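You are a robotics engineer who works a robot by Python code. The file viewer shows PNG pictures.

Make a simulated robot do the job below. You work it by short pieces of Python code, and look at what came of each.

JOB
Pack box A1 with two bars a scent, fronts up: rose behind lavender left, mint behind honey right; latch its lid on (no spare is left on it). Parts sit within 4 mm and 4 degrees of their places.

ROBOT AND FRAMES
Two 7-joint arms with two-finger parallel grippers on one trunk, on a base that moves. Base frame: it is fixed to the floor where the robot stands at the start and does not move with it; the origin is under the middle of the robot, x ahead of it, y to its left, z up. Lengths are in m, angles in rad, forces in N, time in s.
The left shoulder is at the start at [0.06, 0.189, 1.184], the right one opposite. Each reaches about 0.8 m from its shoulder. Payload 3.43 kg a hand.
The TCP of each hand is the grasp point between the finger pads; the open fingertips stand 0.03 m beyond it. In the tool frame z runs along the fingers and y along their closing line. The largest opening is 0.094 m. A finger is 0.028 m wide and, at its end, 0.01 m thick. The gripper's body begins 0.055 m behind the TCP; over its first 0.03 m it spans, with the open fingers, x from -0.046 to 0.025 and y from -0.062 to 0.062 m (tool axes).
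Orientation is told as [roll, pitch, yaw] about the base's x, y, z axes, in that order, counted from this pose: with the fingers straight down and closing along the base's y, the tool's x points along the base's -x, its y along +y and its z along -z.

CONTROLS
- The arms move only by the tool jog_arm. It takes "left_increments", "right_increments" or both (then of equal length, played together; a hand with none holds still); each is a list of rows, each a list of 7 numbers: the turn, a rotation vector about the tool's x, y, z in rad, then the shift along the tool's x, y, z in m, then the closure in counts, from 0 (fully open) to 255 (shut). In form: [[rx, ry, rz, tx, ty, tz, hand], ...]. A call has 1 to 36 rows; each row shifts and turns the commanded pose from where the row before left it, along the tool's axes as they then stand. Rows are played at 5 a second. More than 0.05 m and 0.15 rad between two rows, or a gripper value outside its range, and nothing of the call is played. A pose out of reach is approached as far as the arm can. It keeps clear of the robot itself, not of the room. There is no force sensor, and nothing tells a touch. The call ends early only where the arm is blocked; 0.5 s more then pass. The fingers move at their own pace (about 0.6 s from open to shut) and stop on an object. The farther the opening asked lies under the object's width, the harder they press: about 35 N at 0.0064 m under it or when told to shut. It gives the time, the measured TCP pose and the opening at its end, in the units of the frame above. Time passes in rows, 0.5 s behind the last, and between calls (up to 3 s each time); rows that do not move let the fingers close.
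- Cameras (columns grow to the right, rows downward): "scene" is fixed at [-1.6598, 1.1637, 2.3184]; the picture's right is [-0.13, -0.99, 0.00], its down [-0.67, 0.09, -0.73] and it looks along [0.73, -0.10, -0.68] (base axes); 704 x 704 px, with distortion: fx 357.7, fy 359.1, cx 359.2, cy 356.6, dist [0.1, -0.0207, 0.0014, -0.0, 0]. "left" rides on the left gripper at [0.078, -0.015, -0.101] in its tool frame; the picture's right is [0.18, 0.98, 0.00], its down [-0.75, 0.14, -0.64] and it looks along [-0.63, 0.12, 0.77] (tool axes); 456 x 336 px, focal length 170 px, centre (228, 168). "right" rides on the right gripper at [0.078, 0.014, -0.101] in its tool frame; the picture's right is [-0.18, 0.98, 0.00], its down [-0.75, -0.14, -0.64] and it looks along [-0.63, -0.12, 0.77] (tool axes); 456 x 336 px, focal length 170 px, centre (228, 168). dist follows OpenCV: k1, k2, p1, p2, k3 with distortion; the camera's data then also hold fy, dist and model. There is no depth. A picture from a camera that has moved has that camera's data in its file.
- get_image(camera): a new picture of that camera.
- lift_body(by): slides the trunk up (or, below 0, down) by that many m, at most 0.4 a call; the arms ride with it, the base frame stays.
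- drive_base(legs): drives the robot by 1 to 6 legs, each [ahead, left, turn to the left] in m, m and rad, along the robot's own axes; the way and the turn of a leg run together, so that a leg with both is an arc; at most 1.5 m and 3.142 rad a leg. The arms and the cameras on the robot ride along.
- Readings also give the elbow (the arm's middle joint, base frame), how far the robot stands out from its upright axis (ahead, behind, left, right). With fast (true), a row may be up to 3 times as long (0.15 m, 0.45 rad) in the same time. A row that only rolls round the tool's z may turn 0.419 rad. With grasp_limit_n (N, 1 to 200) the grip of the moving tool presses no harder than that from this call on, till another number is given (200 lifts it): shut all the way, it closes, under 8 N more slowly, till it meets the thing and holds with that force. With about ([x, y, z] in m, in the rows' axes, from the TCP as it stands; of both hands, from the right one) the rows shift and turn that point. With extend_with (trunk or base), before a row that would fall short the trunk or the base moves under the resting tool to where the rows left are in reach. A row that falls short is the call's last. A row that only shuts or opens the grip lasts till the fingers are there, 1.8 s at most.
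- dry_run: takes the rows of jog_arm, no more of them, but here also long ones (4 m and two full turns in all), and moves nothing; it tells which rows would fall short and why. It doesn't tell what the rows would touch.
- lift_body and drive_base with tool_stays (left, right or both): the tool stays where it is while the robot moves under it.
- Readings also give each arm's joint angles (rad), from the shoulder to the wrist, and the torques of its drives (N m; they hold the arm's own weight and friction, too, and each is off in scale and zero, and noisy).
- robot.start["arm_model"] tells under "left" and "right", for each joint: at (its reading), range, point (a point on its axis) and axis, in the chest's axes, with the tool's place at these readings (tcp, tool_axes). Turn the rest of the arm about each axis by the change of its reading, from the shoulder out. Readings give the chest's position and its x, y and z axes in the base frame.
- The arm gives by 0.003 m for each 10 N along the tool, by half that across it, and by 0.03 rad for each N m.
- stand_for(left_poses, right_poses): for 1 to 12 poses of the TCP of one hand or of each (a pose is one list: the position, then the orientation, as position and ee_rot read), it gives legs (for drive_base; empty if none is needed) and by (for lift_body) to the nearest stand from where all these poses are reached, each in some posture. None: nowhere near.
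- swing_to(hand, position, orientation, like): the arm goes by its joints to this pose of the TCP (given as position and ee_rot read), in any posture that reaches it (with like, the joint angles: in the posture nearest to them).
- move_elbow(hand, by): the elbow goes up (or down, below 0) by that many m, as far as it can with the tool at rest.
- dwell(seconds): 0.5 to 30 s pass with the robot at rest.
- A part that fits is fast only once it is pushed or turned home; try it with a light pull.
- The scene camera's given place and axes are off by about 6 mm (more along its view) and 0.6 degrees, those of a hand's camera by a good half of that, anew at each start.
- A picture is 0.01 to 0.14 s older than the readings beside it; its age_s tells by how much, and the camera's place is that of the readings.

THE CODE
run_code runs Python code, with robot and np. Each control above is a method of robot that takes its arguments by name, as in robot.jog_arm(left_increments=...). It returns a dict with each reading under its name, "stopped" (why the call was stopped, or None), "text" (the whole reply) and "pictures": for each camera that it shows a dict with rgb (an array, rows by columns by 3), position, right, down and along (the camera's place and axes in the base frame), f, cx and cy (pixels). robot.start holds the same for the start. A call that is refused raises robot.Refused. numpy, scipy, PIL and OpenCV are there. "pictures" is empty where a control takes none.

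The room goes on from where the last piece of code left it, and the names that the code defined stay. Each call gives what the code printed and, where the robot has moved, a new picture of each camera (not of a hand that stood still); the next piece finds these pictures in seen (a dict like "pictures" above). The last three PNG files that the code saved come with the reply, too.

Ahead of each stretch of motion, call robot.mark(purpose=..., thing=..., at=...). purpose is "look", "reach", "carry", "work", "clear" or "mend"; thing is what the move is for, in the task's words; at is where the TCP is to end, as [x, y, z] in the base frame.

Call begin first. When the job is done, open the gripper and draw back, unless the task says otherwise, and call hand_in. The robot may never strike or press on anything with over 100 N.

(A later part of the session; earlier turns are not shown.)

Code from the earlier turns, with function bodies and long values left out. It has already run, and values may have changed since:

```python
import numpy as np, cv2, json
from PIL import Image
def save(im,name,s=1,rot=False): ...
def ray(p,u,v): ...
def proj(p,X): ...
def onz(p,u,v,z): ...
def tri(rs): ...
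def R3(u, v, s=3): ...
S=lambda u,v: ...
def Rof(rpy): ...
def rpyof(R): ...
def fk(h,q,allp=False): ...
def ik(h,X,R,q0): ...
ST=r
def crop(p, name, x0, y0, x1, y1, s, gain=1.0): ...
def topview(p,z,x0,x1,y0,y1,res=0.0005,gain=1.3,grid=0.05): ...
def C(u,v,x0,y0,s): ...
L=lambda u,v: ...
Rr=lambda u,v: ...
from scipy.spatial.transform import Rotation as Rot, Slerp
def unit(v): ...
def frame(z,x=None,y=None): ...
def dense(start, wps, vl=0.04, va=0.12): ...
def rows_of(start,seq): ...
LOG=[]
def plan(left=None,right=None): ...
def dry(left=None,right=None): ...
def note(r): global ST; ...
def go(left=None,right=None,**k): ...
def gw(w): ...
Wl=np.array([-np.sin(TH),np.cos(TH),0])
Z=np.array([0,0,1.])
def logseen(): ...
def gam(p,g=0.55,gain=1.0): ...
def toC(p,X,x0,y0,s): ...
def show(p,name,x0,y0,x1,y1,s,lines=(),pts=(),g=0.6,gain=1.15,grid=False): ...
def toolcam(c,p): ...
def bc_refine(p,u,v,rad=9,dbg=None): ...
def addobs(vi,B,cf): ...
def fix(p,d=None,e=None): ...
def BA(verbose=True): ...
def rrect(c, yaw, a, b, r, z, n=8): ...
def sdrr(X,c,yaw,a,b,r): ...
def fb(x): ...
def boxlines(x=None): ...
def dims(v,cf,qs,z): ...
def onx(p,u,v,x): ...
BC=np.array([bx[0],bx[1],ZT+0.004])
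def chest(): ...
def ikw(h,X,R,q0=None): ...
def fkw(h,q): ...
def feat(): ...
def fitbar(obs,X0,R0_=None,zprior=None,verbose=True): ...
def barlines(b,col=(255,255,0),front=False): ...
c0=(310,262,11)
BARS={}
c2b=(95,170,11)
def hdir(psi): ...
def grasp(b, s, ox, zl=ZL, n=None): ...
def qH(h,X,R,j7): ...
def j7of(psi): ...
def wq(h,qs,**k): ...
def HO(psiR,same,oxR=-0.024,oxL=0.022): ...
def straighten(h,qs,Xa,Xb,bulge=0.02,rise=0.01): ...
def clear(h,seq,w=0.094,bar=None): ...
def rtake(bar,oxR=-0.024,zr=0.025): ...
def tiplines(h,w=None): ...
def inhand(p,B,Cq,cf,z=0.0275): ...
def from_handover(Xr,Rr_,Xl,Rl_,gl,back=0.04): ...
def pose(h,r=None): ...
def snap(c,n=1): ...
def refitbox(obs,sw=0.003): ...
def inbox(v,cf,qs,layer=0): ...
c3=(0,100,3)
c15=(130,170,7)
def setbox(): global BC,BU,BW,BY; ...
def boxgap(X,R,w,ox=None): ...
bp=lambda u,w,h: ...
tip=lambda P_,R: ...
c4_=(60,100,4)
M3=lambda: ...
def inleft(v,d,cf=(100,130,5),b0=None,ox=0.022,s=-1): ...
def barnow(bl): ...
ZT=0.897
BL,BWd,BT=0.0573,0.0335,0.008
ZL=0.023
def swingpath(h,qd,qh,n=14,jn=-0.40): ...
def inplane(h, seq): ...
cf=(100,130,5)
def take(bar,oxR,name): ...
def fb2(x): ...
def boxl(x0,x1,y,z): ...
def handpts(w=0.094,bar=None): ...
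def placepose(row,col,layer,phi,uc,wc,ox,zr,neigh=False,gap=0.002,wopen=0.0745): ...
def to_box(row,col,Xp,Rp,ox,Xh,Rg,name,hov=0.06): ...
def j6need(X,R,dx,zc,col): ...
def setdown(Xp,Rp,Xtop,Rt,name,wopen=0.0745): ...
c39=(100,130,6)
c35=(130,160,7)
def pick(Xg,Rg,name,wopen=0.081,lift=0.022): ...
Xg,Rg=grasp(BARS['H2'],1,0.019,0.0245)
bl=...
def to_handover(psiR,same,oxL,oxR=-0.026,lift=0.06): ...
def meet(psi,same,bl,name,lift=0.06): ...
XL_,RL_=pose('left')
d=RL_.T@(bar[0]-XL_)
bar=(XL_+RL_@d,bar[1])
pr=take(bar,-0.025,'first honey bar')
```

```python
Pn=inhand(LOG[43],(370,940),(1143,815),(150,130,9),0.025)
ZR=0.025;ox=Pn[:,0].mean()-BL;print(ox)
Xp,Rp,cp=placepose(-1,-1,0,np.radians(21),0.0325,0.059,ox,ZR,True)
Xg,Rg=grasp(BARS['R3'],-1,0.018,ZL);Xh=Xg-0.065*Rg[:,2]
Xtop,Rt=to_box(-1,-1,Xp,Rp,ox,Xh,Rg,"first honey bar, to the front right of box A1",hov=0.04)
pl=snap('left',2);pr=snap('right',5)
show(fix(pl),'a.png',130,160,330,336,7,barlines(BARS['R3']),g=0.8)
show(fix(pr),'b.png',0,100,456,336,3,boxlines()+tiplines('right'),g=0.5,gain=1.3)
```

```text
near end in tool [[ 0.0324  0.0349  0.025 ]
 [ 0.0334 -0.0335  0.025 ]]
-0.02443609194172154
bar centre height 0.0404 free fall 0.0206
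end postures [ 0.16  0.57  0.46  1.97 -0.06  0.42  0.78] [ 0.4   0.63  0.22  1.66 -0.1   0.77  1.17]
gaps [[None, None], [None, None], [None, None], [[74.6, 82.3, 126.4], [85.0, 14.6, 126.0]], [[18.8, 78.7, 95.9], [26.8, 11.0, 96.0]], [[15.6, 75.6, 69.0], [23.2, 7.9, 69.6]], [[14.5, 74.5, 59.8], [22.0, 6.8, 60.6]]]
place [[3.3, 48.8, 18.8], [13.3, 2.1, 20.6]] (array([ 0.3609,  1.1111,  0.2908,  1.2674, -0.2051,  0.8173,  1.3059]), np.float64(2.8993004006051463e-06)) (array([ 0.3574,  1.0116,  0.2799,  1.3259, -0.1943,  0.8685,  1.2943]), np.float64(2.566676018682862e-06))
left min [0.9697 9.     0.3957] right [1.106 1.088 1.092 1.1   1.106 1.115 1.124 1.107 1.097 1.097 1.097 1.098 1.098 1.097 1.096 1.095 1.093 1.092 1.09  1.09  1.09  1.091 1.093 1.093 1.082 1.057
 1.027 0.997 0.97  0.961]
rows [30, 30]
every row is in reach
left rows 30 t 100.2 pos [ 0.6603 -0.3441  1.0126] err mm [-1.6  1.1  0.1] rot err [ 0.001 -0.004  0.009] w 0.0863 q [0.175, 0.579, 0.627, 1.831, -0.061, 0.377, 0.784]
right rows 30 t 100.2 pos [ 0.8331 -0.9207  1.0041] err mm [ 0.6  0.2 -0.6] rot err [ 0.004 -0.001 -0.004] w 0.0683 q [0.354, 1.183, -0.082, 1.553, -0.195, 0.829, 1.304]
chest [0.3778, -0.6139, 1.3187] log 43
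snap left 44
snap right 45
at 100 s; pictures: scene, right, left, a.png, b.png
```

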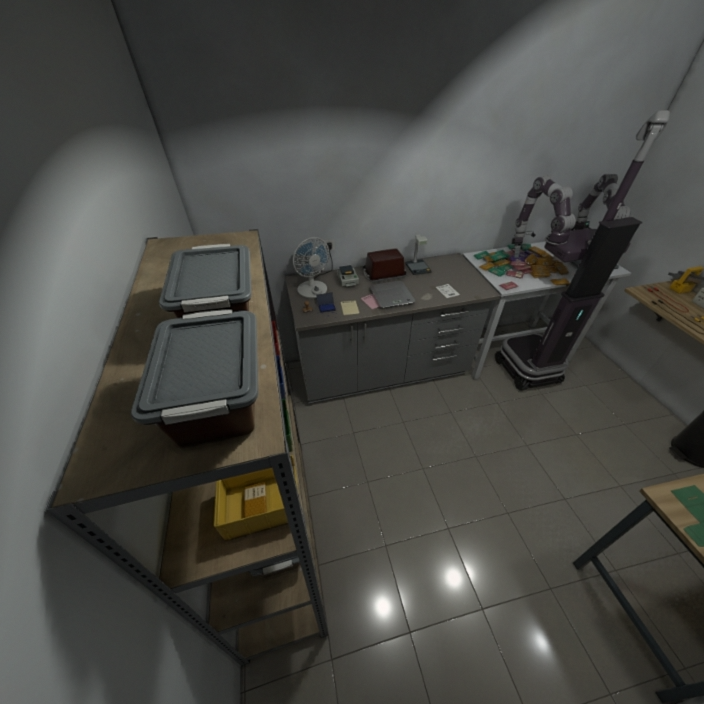

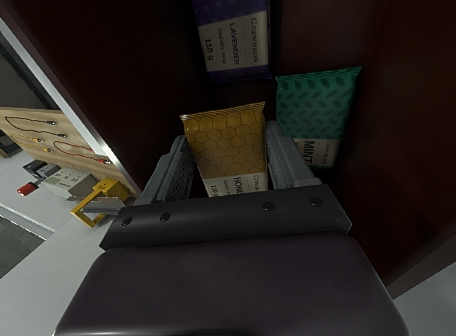

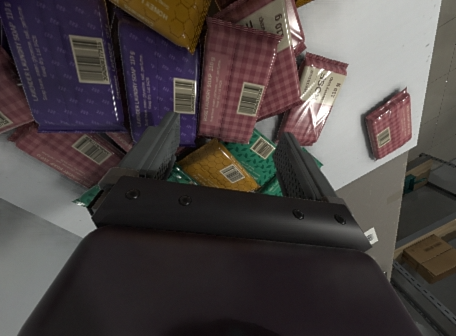

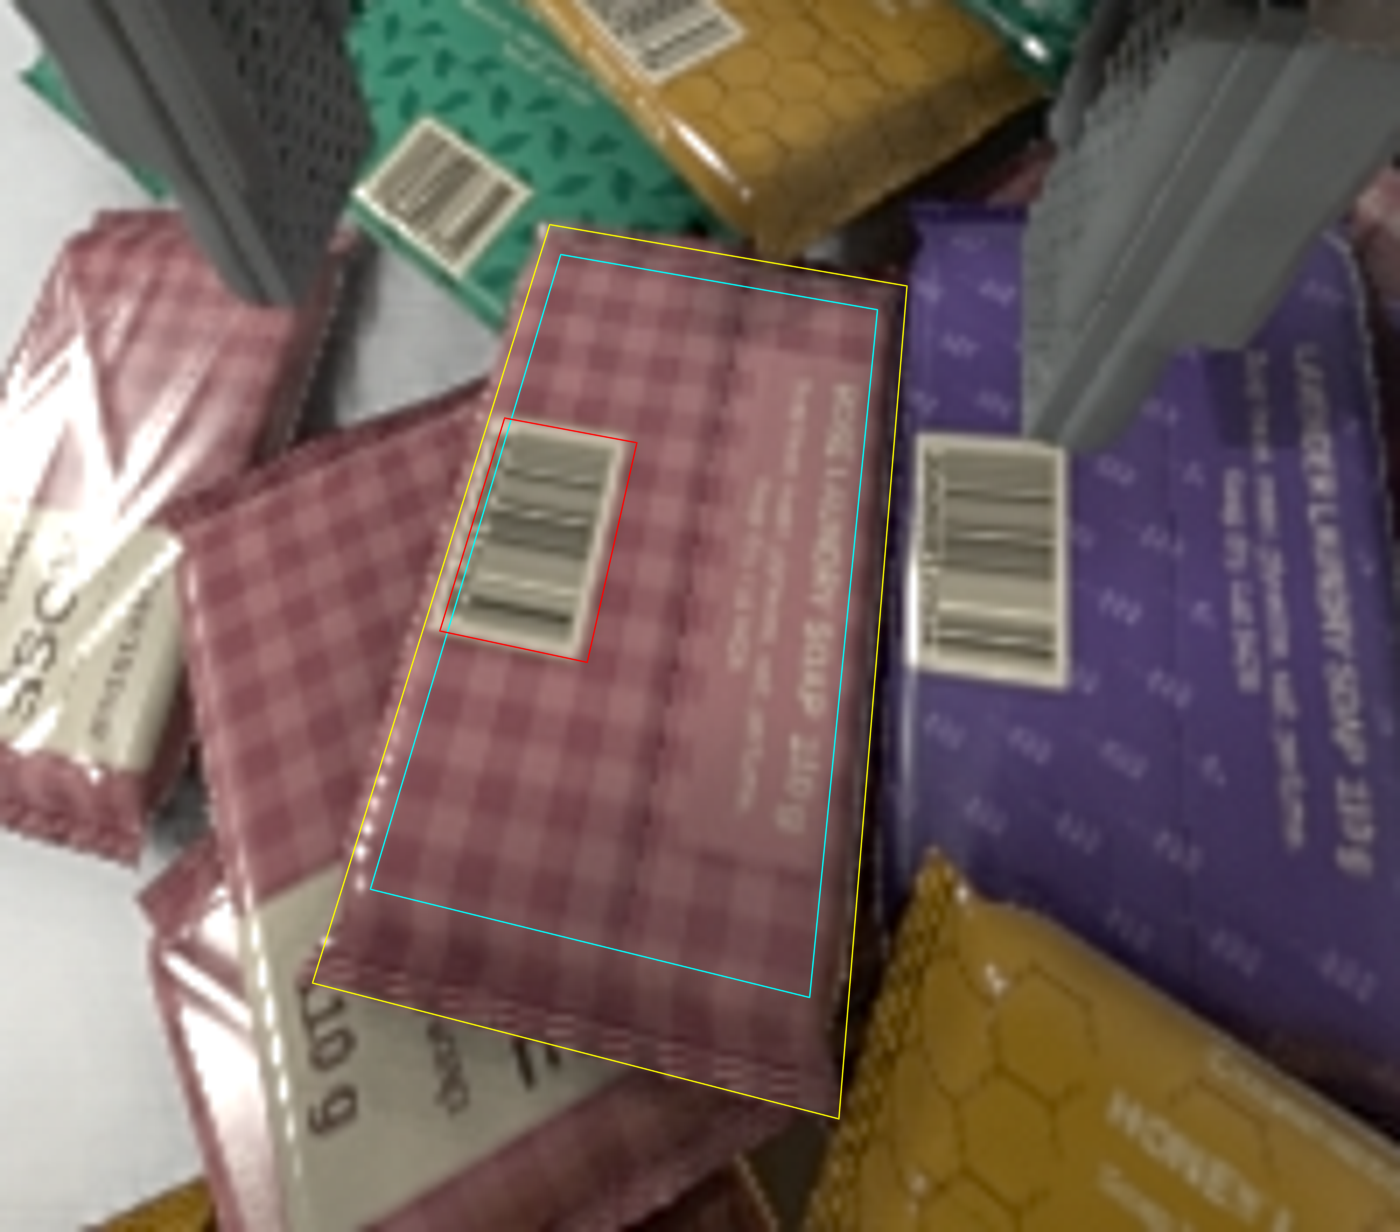

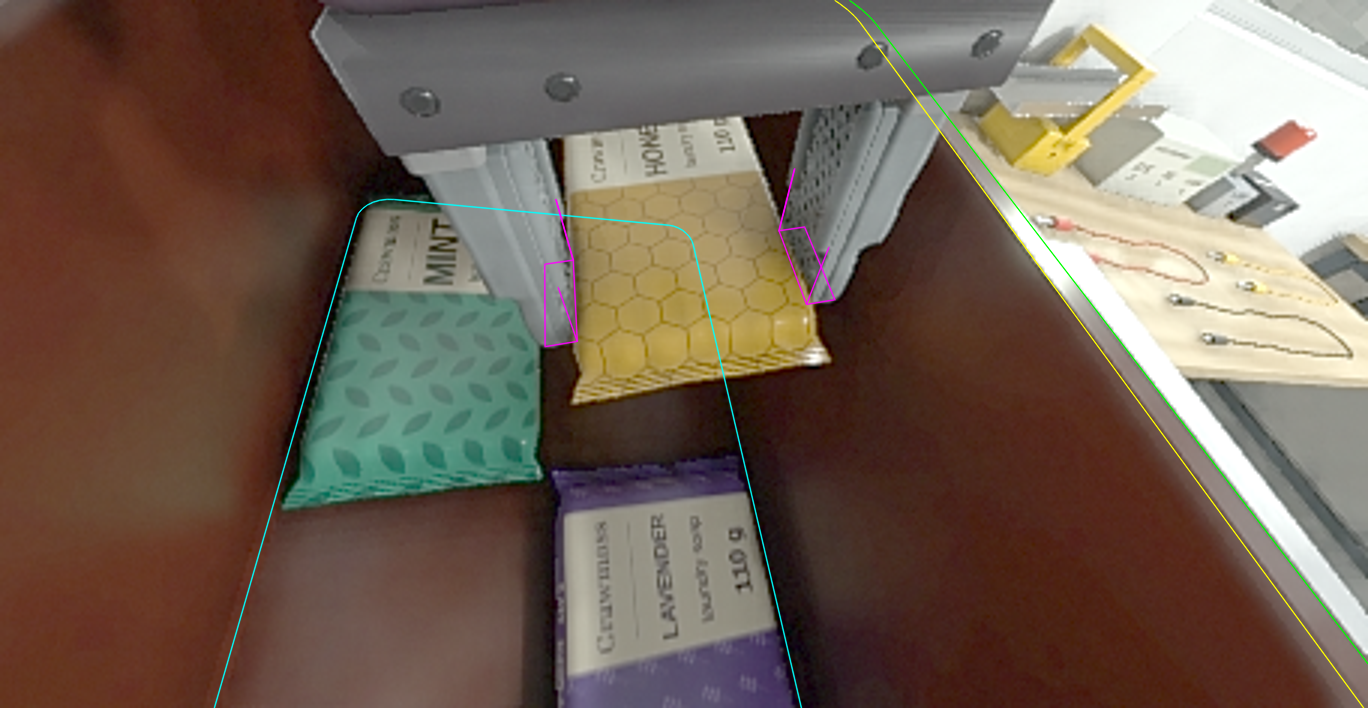

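```python
inbox(45,c3,[(552,468),(740,456),(543,479),(282,510)]);Pn=inhand(LOG[45],(570,406),(831,362),c3,ZR)
print('held near end at place',((Pn@Rp.T+Xp-BC)@M3()*1000).round(1))
b=fitbar([(44,c35,dict(A=(308,980),B=(540,228),C=(897,285),D=(828,1120),a=(438,625),b=(503,418),c=(626,441),d=(578,660))),(35,c35,dict(B=(862,868),D=(965,183),a=(1127,483),b=(1015,620),c=(910,527)))],*BARS['R3']);BARS['R3']=b
BARS['L4']=fitbar([(44,c35,dict(B=(912,203),a=(905,668),b=(918,433),c=(1070,438),d=(1068,690))),(42,cf,dict(m=(1205,830)))],[0.69,-0.39,0.92])
print((BARS['L4'][0]-b[0])@b[1],b[1].T@BARS['L4'][1][:,2])
```

```text
u,w mm [[-0.2, -0.7], [-72.1, 1.4], [2.8, 2.4], [73.3, 3.5]]
near end in tool [[ 0.033   0.0356  0.025 ]
 [ 0.0336 -0.0335  0.025 ]]
held near end at place [[  0.8  -1.6  27.6]
 [-63.8  -1.   52.4]]
c [ 0.6286 -0.3645  0.9317] x [ 0.517  0.834 -0.191] y [-0.81   0.549  0.206] n [0.277 0.049 0.96 ] sd [0.3 0.3 0.7] [1.2 1.5 0.5] res 2.2 0.77
c [ 0.6911 -0.3927  0.927 ] x [0.521 0.853 0.045] y [-0.846  0.522 -0.107] n [-0.115  0.017  0.993] sd [0.7 0.4 2.7] [2.4 7.7 0.7] res 2.3 0.95
[ 0.0097 -0.0671  0.0115] [-0.235   0.307   0.9223]
at 100 s; pictures: none, as the robot has not moved
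```

```python
Xp,Rp,cp=placepose(-1,-1,0,np.radians(21),0.0325,0.060,ox,ZR,True)
setdown(Xp,Rp,Xtop,Rt,"first honey bar, at the front right of box A1")
```

```text
bar centre height 0.0404 free fall 0.0206
right rows 4 t 101.5 pos [ 0.8281 -0.9236  0.965 ] err mm [-0.6 -1.   0.3] rot err [-0.003  0.004  0.008] w 0.0683 q [0.358, 1.276, -0.058, 1.487, -0.22, 0.784, 1.318]
chest [0.378, -0.614, 1.3187] log 45
snap right 46
at [ 0.5 -0.9 -0.2]
right rows 2 t 102.5 pos [ 0.8282 -0.9237  0.965 ] err mm [-1.1 -0.4  0.5] rot err [-0.001  0.001 -0.001] w 0.0743 q [0.36, 1.276, -0.059, 1.485, -0.22, 0.787, 1.316]
chest [0.3779, -0.6139, 1.3187] log 46
snap right 47
rows [7]
every row is in reach
right rows 7 t 104.3 pos [ 0.8309 -0.922   1.1238] err mm [-1.1 -1.  -1.2] rot err [ 0.001 -0.002 -0.002] w 0.0743 q [0.398, 0.768, -0.07, 1.843, -0.099, 0.733, 1.183]
chest [0.3778, -0.614, 1.3187] log 47
snap right 48
at 104 s; pictures: scene, right, a.png, b.png, c.png
```

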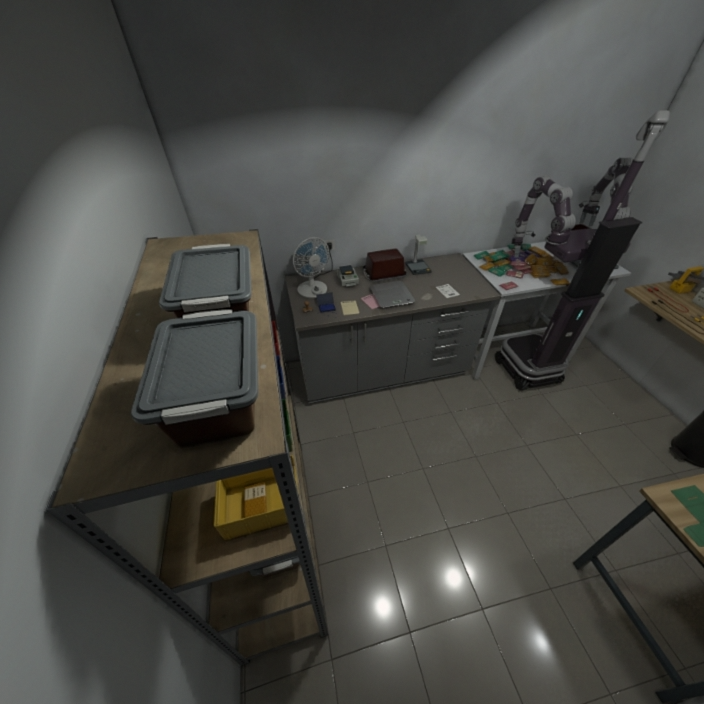

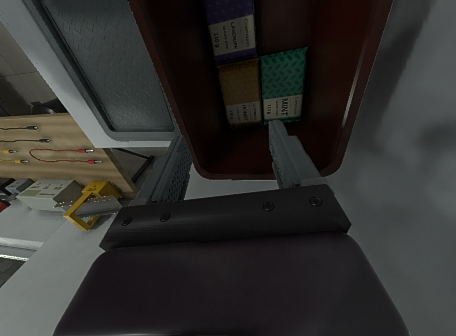

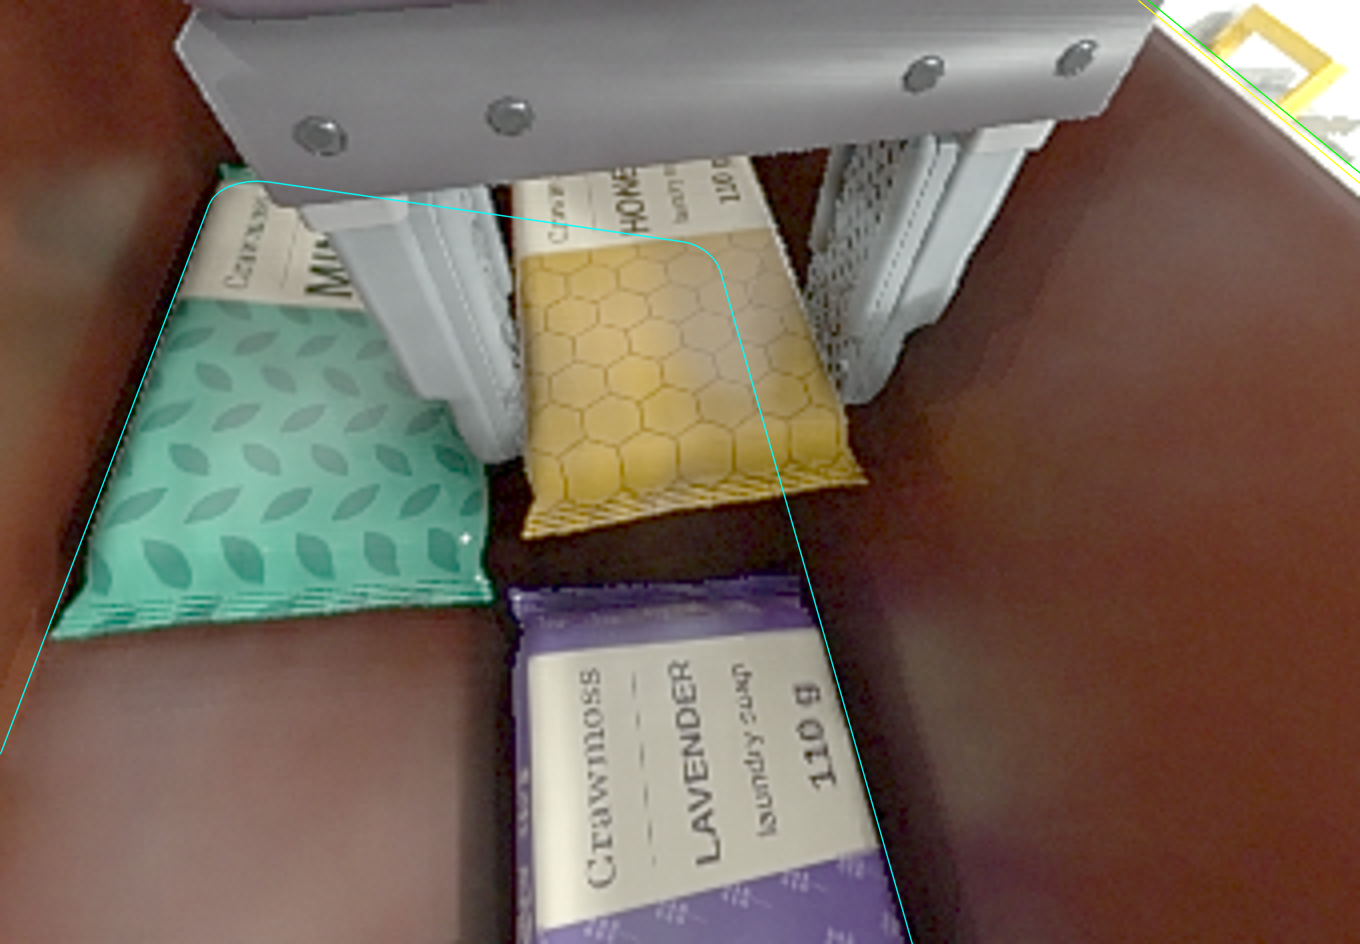

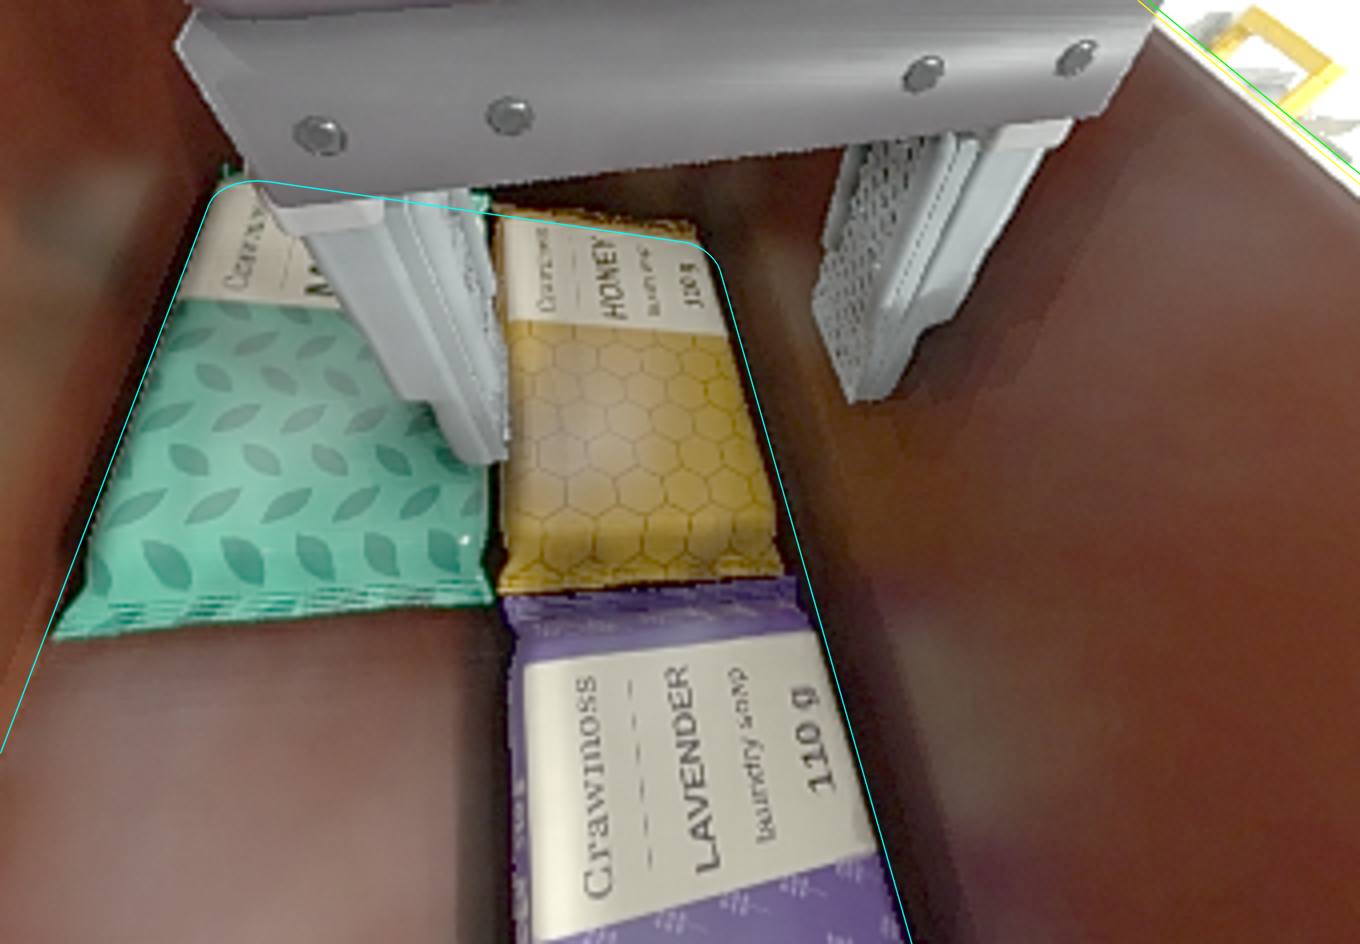

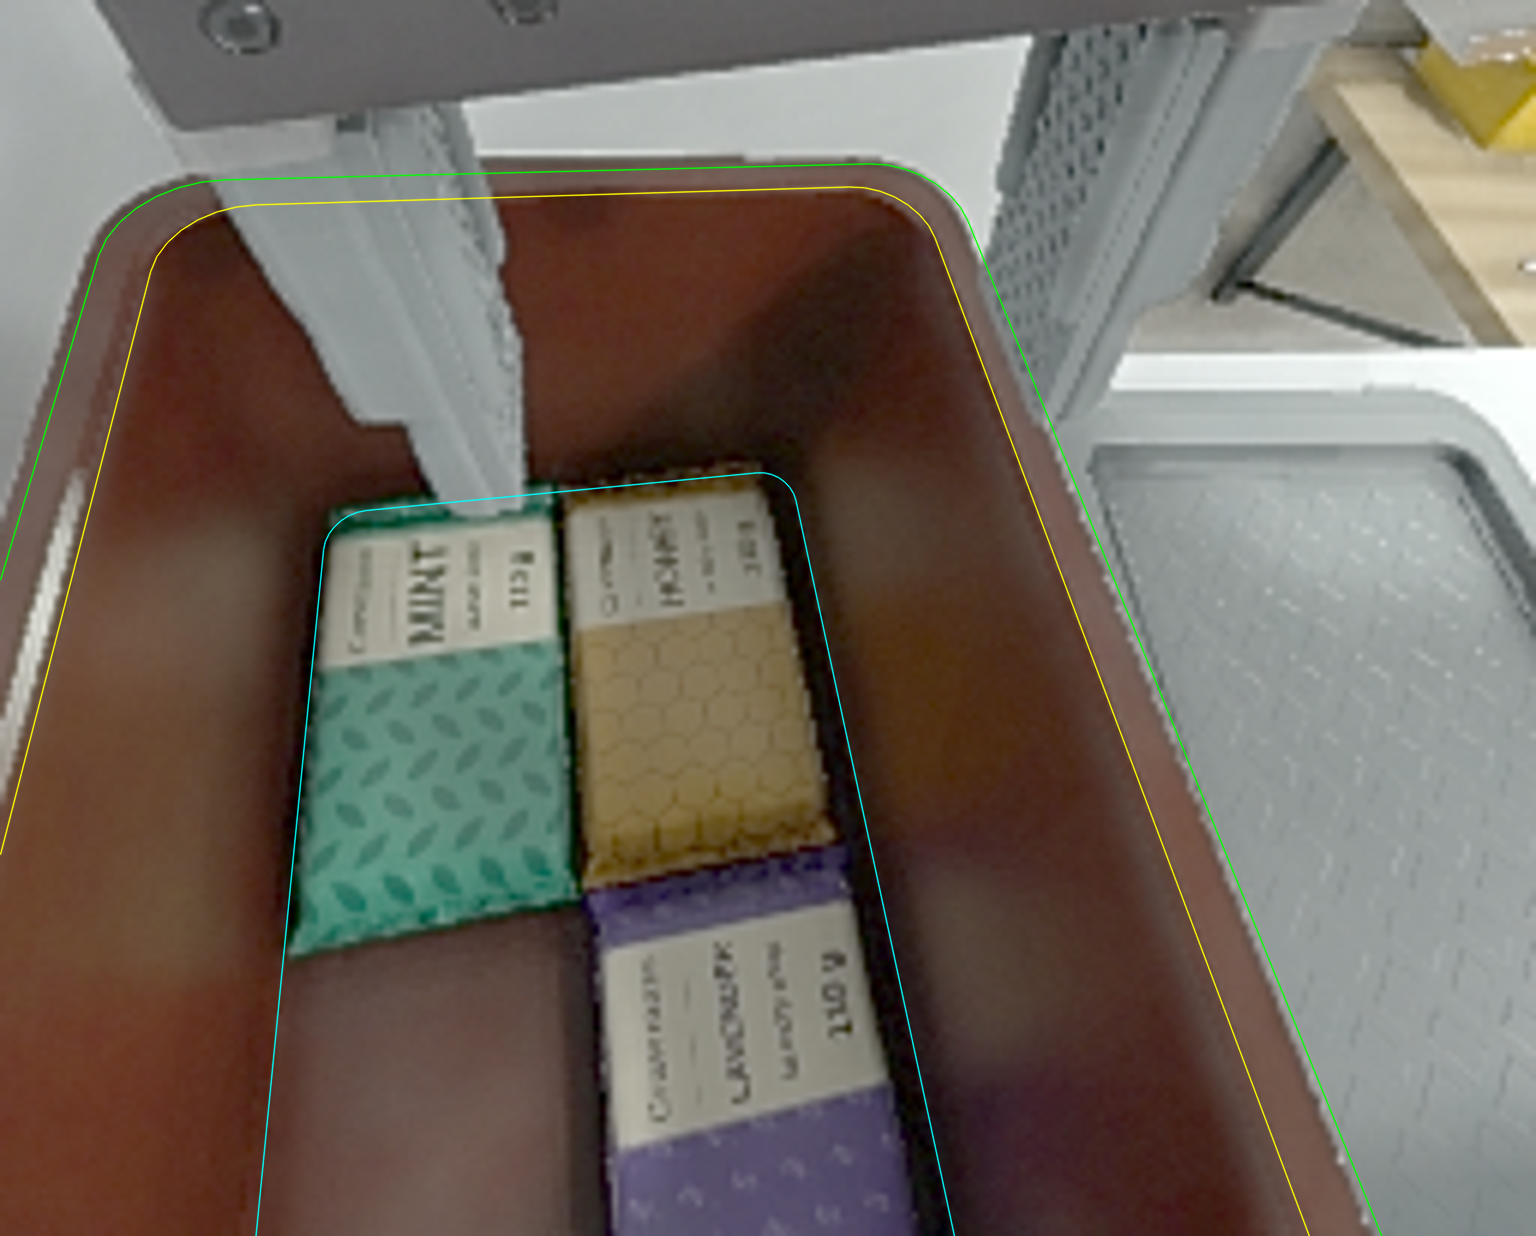

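```python
c48=(100,130,6)
refitbox([(48,c48,'out',[(88,260),(30,440),(1035,420),(1190,790),(1365,1230),(850,158)]),(39,c39,'out',[(424,600),(402,1200),(1300,185),(1530,525),(540,190)])],sw=0.0005)
inbox(47,c4_,[(52,641),(494,603),(497,590),(785,570),(500,597),(795,576)])
inbox(48,c48,[(330,510),(556,482),(578,902),(288,958),(562,495),(772,460),(842,840),(580,885)])
BARS['R2']=fitbar([(0,c0,dict(A=(137,178),B=(862,110),C=(1213,706),D=(388,812),a=(452,178),b=(657,160),c=(752,346),d=(537,367))),(2,(20,140,5),dict(m=(198,905))),(11,(230,130,6),dict(m=(662,907),C=(848,968)))],*BARS['R2'])
Xg,Rg=grasp(BARS['R2'],1,-0.018,ZL,n=Z);Xh=Xg+0.065*Z
print(ikw('left',Xg,Rg,[1.5,0.6,0.6,2.1,0,0,0.1]),ikw('left',Xh,Rg,[1.5,0.6,0.6,2.1,0,0,0.1]))
X,R=pose('left')
Rm=Slerp([0,1],Rot.from_matrix(np.array([R,Rg])))(0.55).as_matrix()
w=[dict(X=[0.555,-0.225,1.03],R=Rm),dict(X=Xh+[0.03,0,0.012],R=Rg),dict(X=Xh,v=0.025)]
r=dry(left=w)
```

```text
box [ 0.8472 -0.8831  0.1811] du,dw mm 1.7 0.0 dyaw 0.0026 res [-0.3  0.4 -2.1 -0.3 -0.9  2.9  0.5  0.5 -0.2 -1.2  3.5  0.   0.1]
u,w mm [[72.3, 3.0], [2.0, 2.1], [1.4, -0.4], [-68.0, -0.7], [0.8, 1.0], [-70.3, 0.9]]
u,w mm [[73.1, -115.6], [2.6, -117.7], [3.2, 2.0], [73.1, 2.0], [0.9, -112.8], [-72.1, -118.1], [-69.5, -0.6], [2.5, -1.7]]
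c [ 0.3911 -0.1901  0.9072] x [ 0.261 -0.965 -0.012] y [ 0.965  0.261 -0.021] n [ 0.024 -0.006  1.   ] sd [0.4 0.6 0.9] [1.1 1.6 0.6] res 1.2 0.56
(array([ 1.5583,  0.7923,  0.7442,  1.9557, -0.0034, -0.3511,  0.1719]), np.float64(3.6540663981300058e-06)) (array([ 1.5587,  0.5624,  0.6845,  2.146 , -0.0048, -0.2518,  0.1729]), np.float64(3.0836017532742954e-06))
rows [11]
every row is in reach
at 104 s; pictures: scene
```

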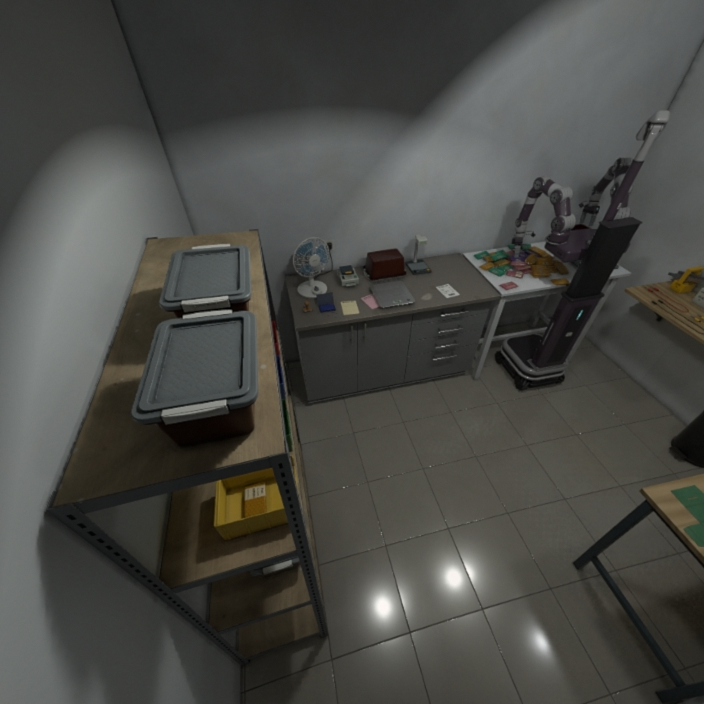

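```python
ps=snap('scene',2); pl=snap('left',2); pr=snap('right',2)
im=ps['rgb']; 
uv=proj(ps,np.array([[0.65,-0.6,0.9]]))[0]; print(uv)
x0,y0=int(uv[0])-90,int(uv[1])-80
Image.fromarray(np.ascontiguousarray(im[y0:y0+160,x0:x0+180])).resize((1080,960),Image.BICUBIC).save('a.png')
show(fix(pl),'b.png',0,0,456,336,3,g=0.8)
show(fix(pr),'c.png',0,0,456,336,3,boxlines(),g=0.6)
print(ST['left_joint angles'],ST['right_joint angles'])
print(w)
```

```text
snap scene 49
snap left 50
snap right 51
[547.0995 267.4324]
[0.175, 0.581, 0.625, 1.829, -0.061, 0.379, 0.784] [0.398, 0.768, -0.07, 1.843, -0.099, 0.733, 1.183]
[{'X': [0.555, -0.225, 1.03], 'R': array([[-0.1023, -0.9881, -0.115 ],
       [-0.9927,  0.1088, -0.0516],
       [ 0.0635,  0.1088, -0.992 ]])}, {'X': array([ 0.4258, -0.2074,  1.0072]), 'R': array([[ 0.2609, -0.9654, -0.    ],
       [-0.9654, -0.2609, -0.    ],
       [ 0.    ,  0.    , -1.    ]])}, {'X': array([ 0.3958, -0.2074,  0.9952]), 'v': 0.025}]
at 104 s; pictures: a.png, b.png, c.png
```

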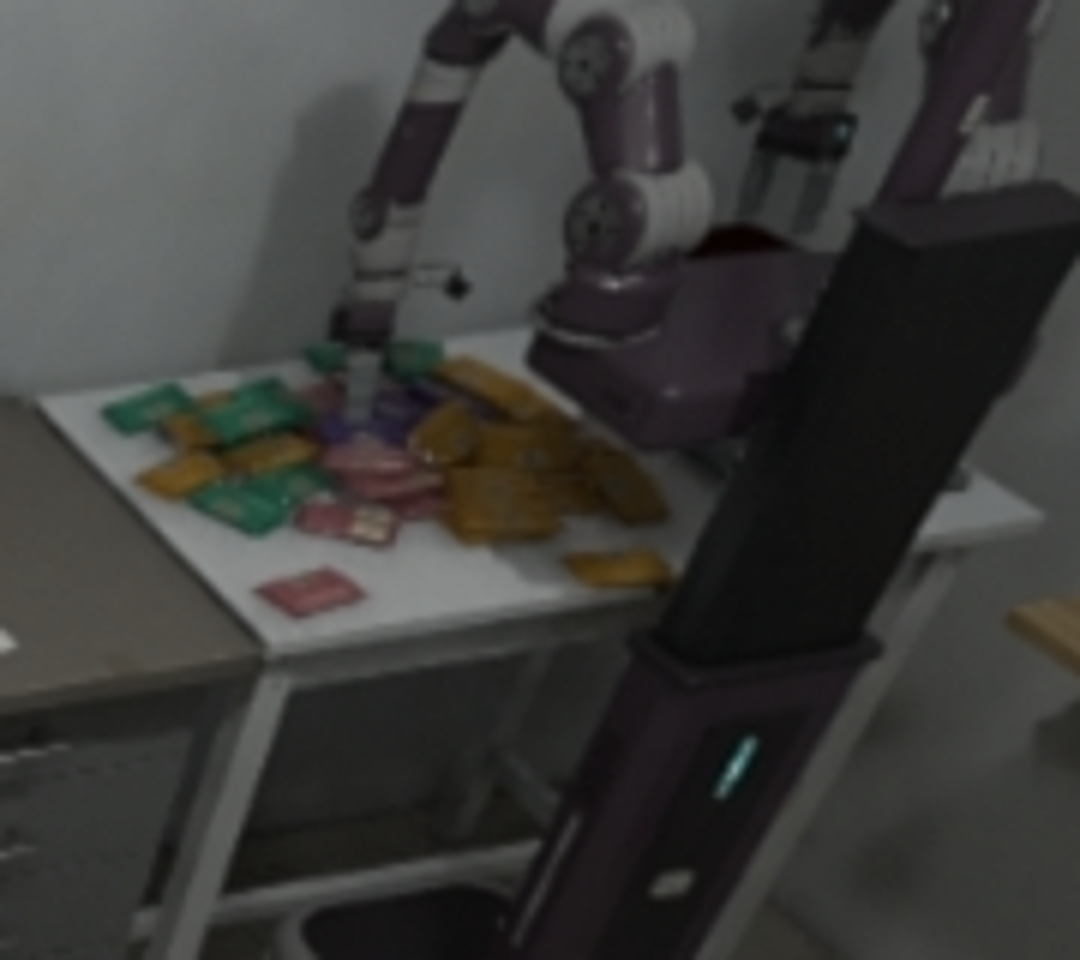

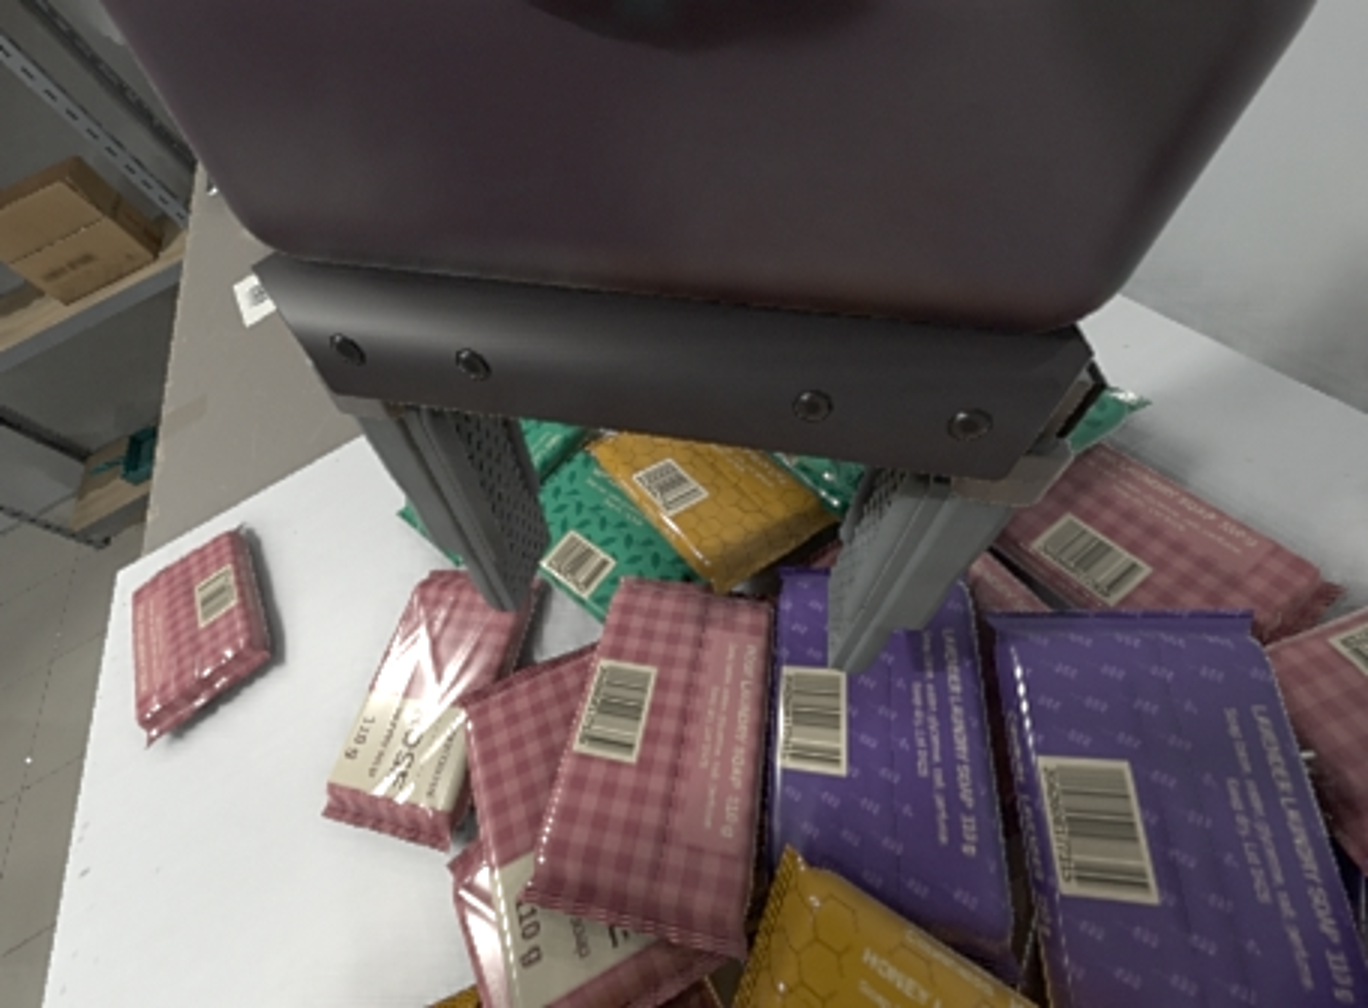

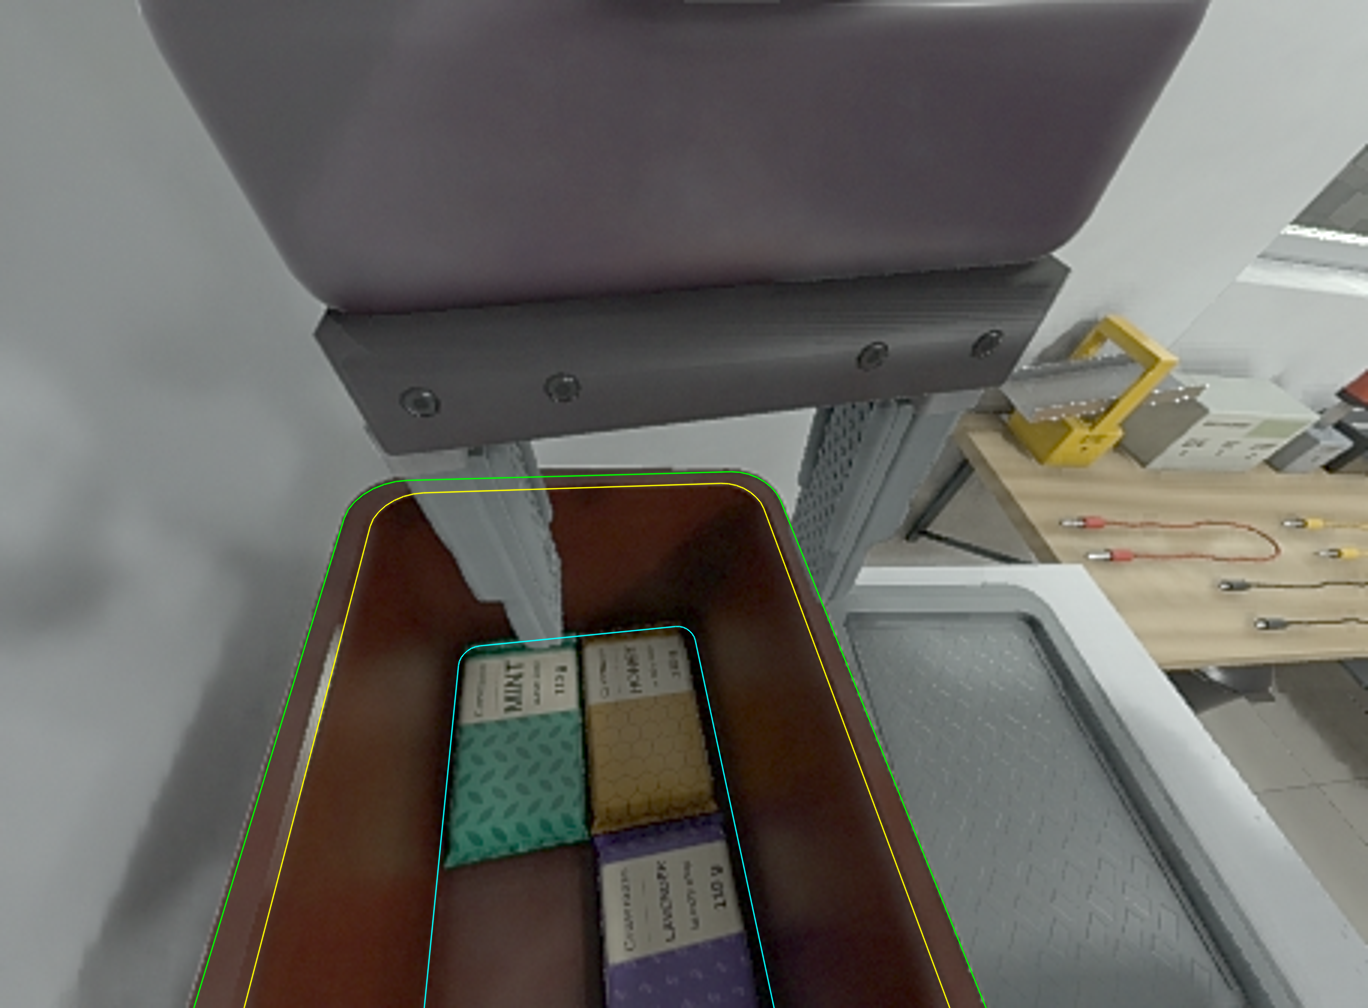

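```python
Xg,Rg=grasp(BARS['R2'],1,-0.018,ZL,n=Z);print(Xg)
st,sq=plan(left=w)
print(clear('left',sq['left'])[:,0].round(3))
r=dry(left=w);assert 'every row' in r['text']
robot.mark(purpose="reach",thing="rose bar",at=[float(a) for a in Xg])
r=go(left=w)
p=snap('left',3)
print(ST['left_joint angles'])
show(fix(p),'a.png',100,130,360,336,5,barlines(BARS['R2']),g=0.8)
```

```text
[ 0.3958 -0.2074  0.9302]
[0.97  0.975 0.981 0.986 0.991 0.989 0.985 0.98  0.974 0.968 0.965]
rows [11]
every row is in reach
left rows 11 t 107.1 pos [ 0.397  -0.2072  0.9967] err mm [1.2 0.2 1.5] rot err [ 0.007 -0.002 -0.004] w 0.0863 q [1.557, 0.096, 1.295, 1.751, -0.744, -0.007, 0.909]
chest [0.3767, -0.6132, 1.3178] log 51
snap left 52
[1.557, 0.096, 1.295, 1.751, -0.744, -0.007, 0.909]
at 107 s; pictures: scene, left, a.png
```

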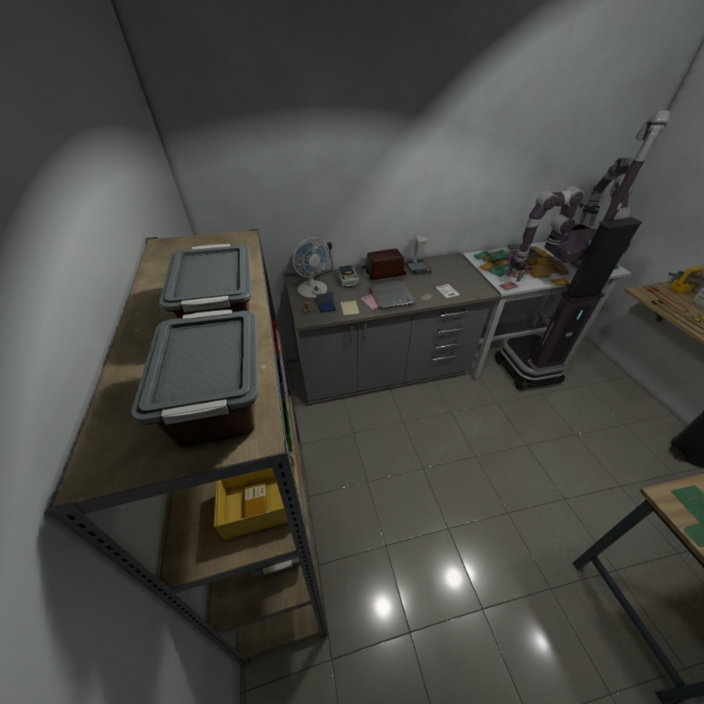

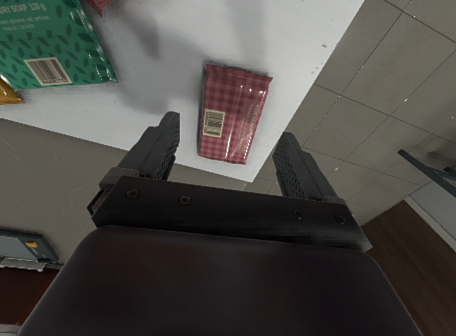

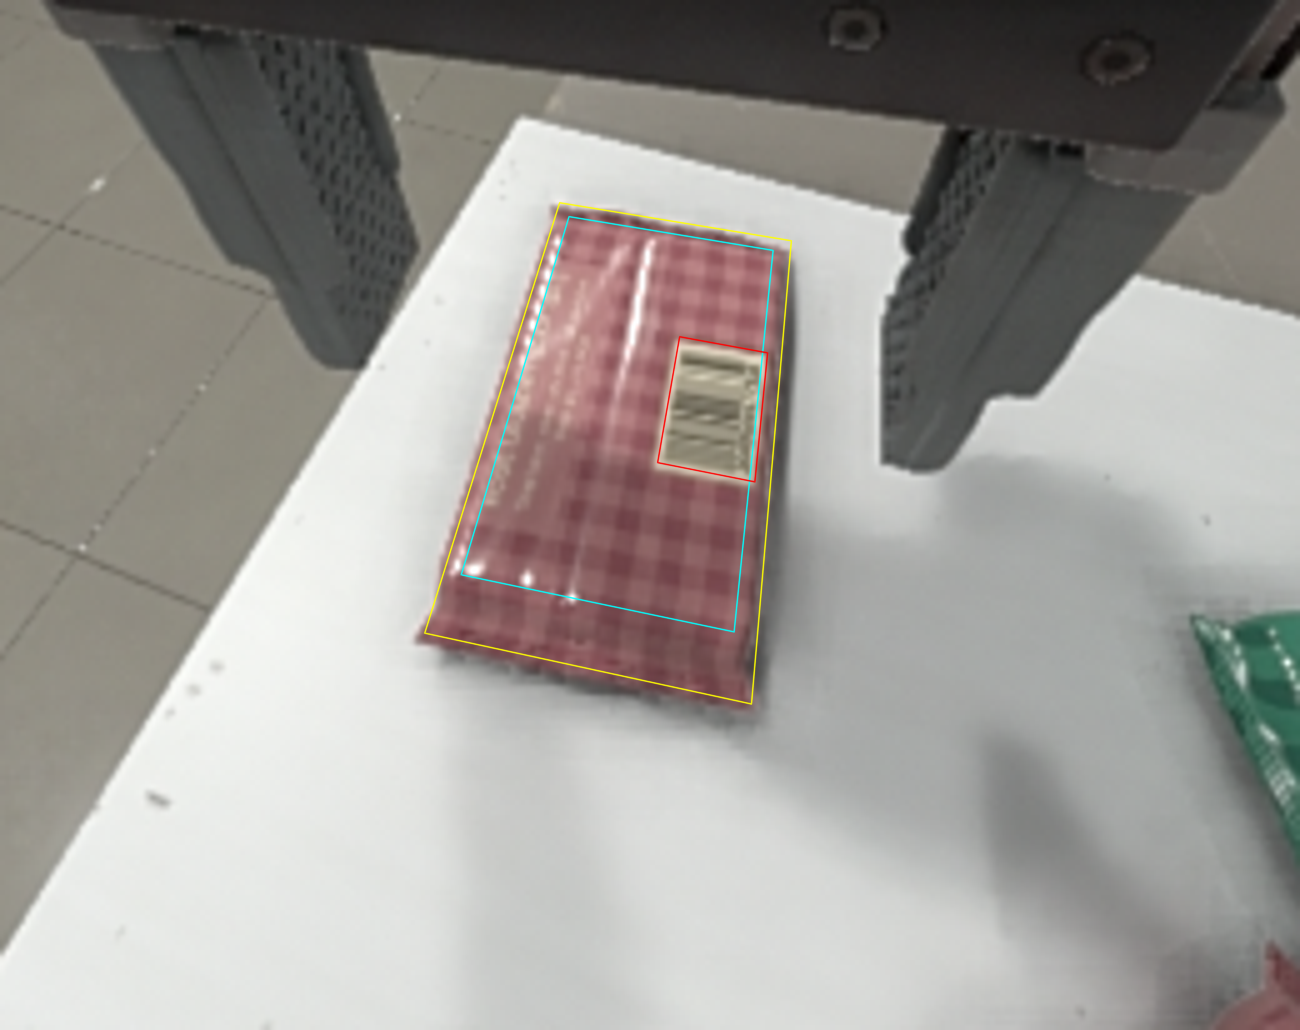

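```python
b=fitbar([(52,cf,dict(A=(789,243),B=(752,708),C=(417,640),D=(552,206),a=(765,355),b=(753,484),c=(657,463),d=(678,339)))],*BARS['R2'],zprior=(ZT+BT,0.001))
BARS['R2']=b
b=(np.r_[b[0][:2],ZT+BT],b[1])
Xg,Rg=grasp(b,1,-0.018,0.0245,n=Z);print(Xg,Rg[:,0],ikw('left',Xg,Rg))
r=dry(left=[dict(X=Xg-0.03*Rg[:,2],R=Rg,g=gw(0.081),v=0.025),dict(X=Xg,v=0.018,stop=1)]);assert 'every row' in r['text']
pick(Xg,Rg,'rose bar')
```

```text
c [ 0.3909 -0.1905  0.906 ] x [ 0.27  -0.963 -0.006] y [ 0.962  0.27  -0.03 ] n [0.031 0.003 1.   ] sd [0.4 0.7 1.4] [1.5 2.  0.6] res 1.5 0.59
[ 0.3957 -0.2078  0.9295] [ 0.2696 -0.963   0.    ] (array([ 1.555 ,  0.3536,  1.3774,  1.519 , -0.0031, -0.1094,  0.184 ]), np.float64(6.371765543552079e-05))
rows [5]
every row is in reach
left rows 8 t 109.1 pos [ 0.3936 -0.2093  0.9294] err mm [-2.1 -1.5 -0.1] rot err [-0.002 -0.002  0.004] w 0.0681 q [1.564, 0.199, 1.592, 1.356, -0.719, -0.003, 0.895]
chest [0.3767, -0.6131, 1.3178] log 52
left rows 4 t 110.2 pos [ 0.3947 -0.2099  0.9509] err mm [ 1.1 -0.6 -0.5] rot err [0. 0. 0.] w 0.0681 q [1.564, 0.152, 1.508, 1.485, -0.714, -0.002, 0.89]
chest [0.3767, -0.6132, 1.3178] log 52
snap left 53
at 110 s; pictures: scene, left, a.png
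```

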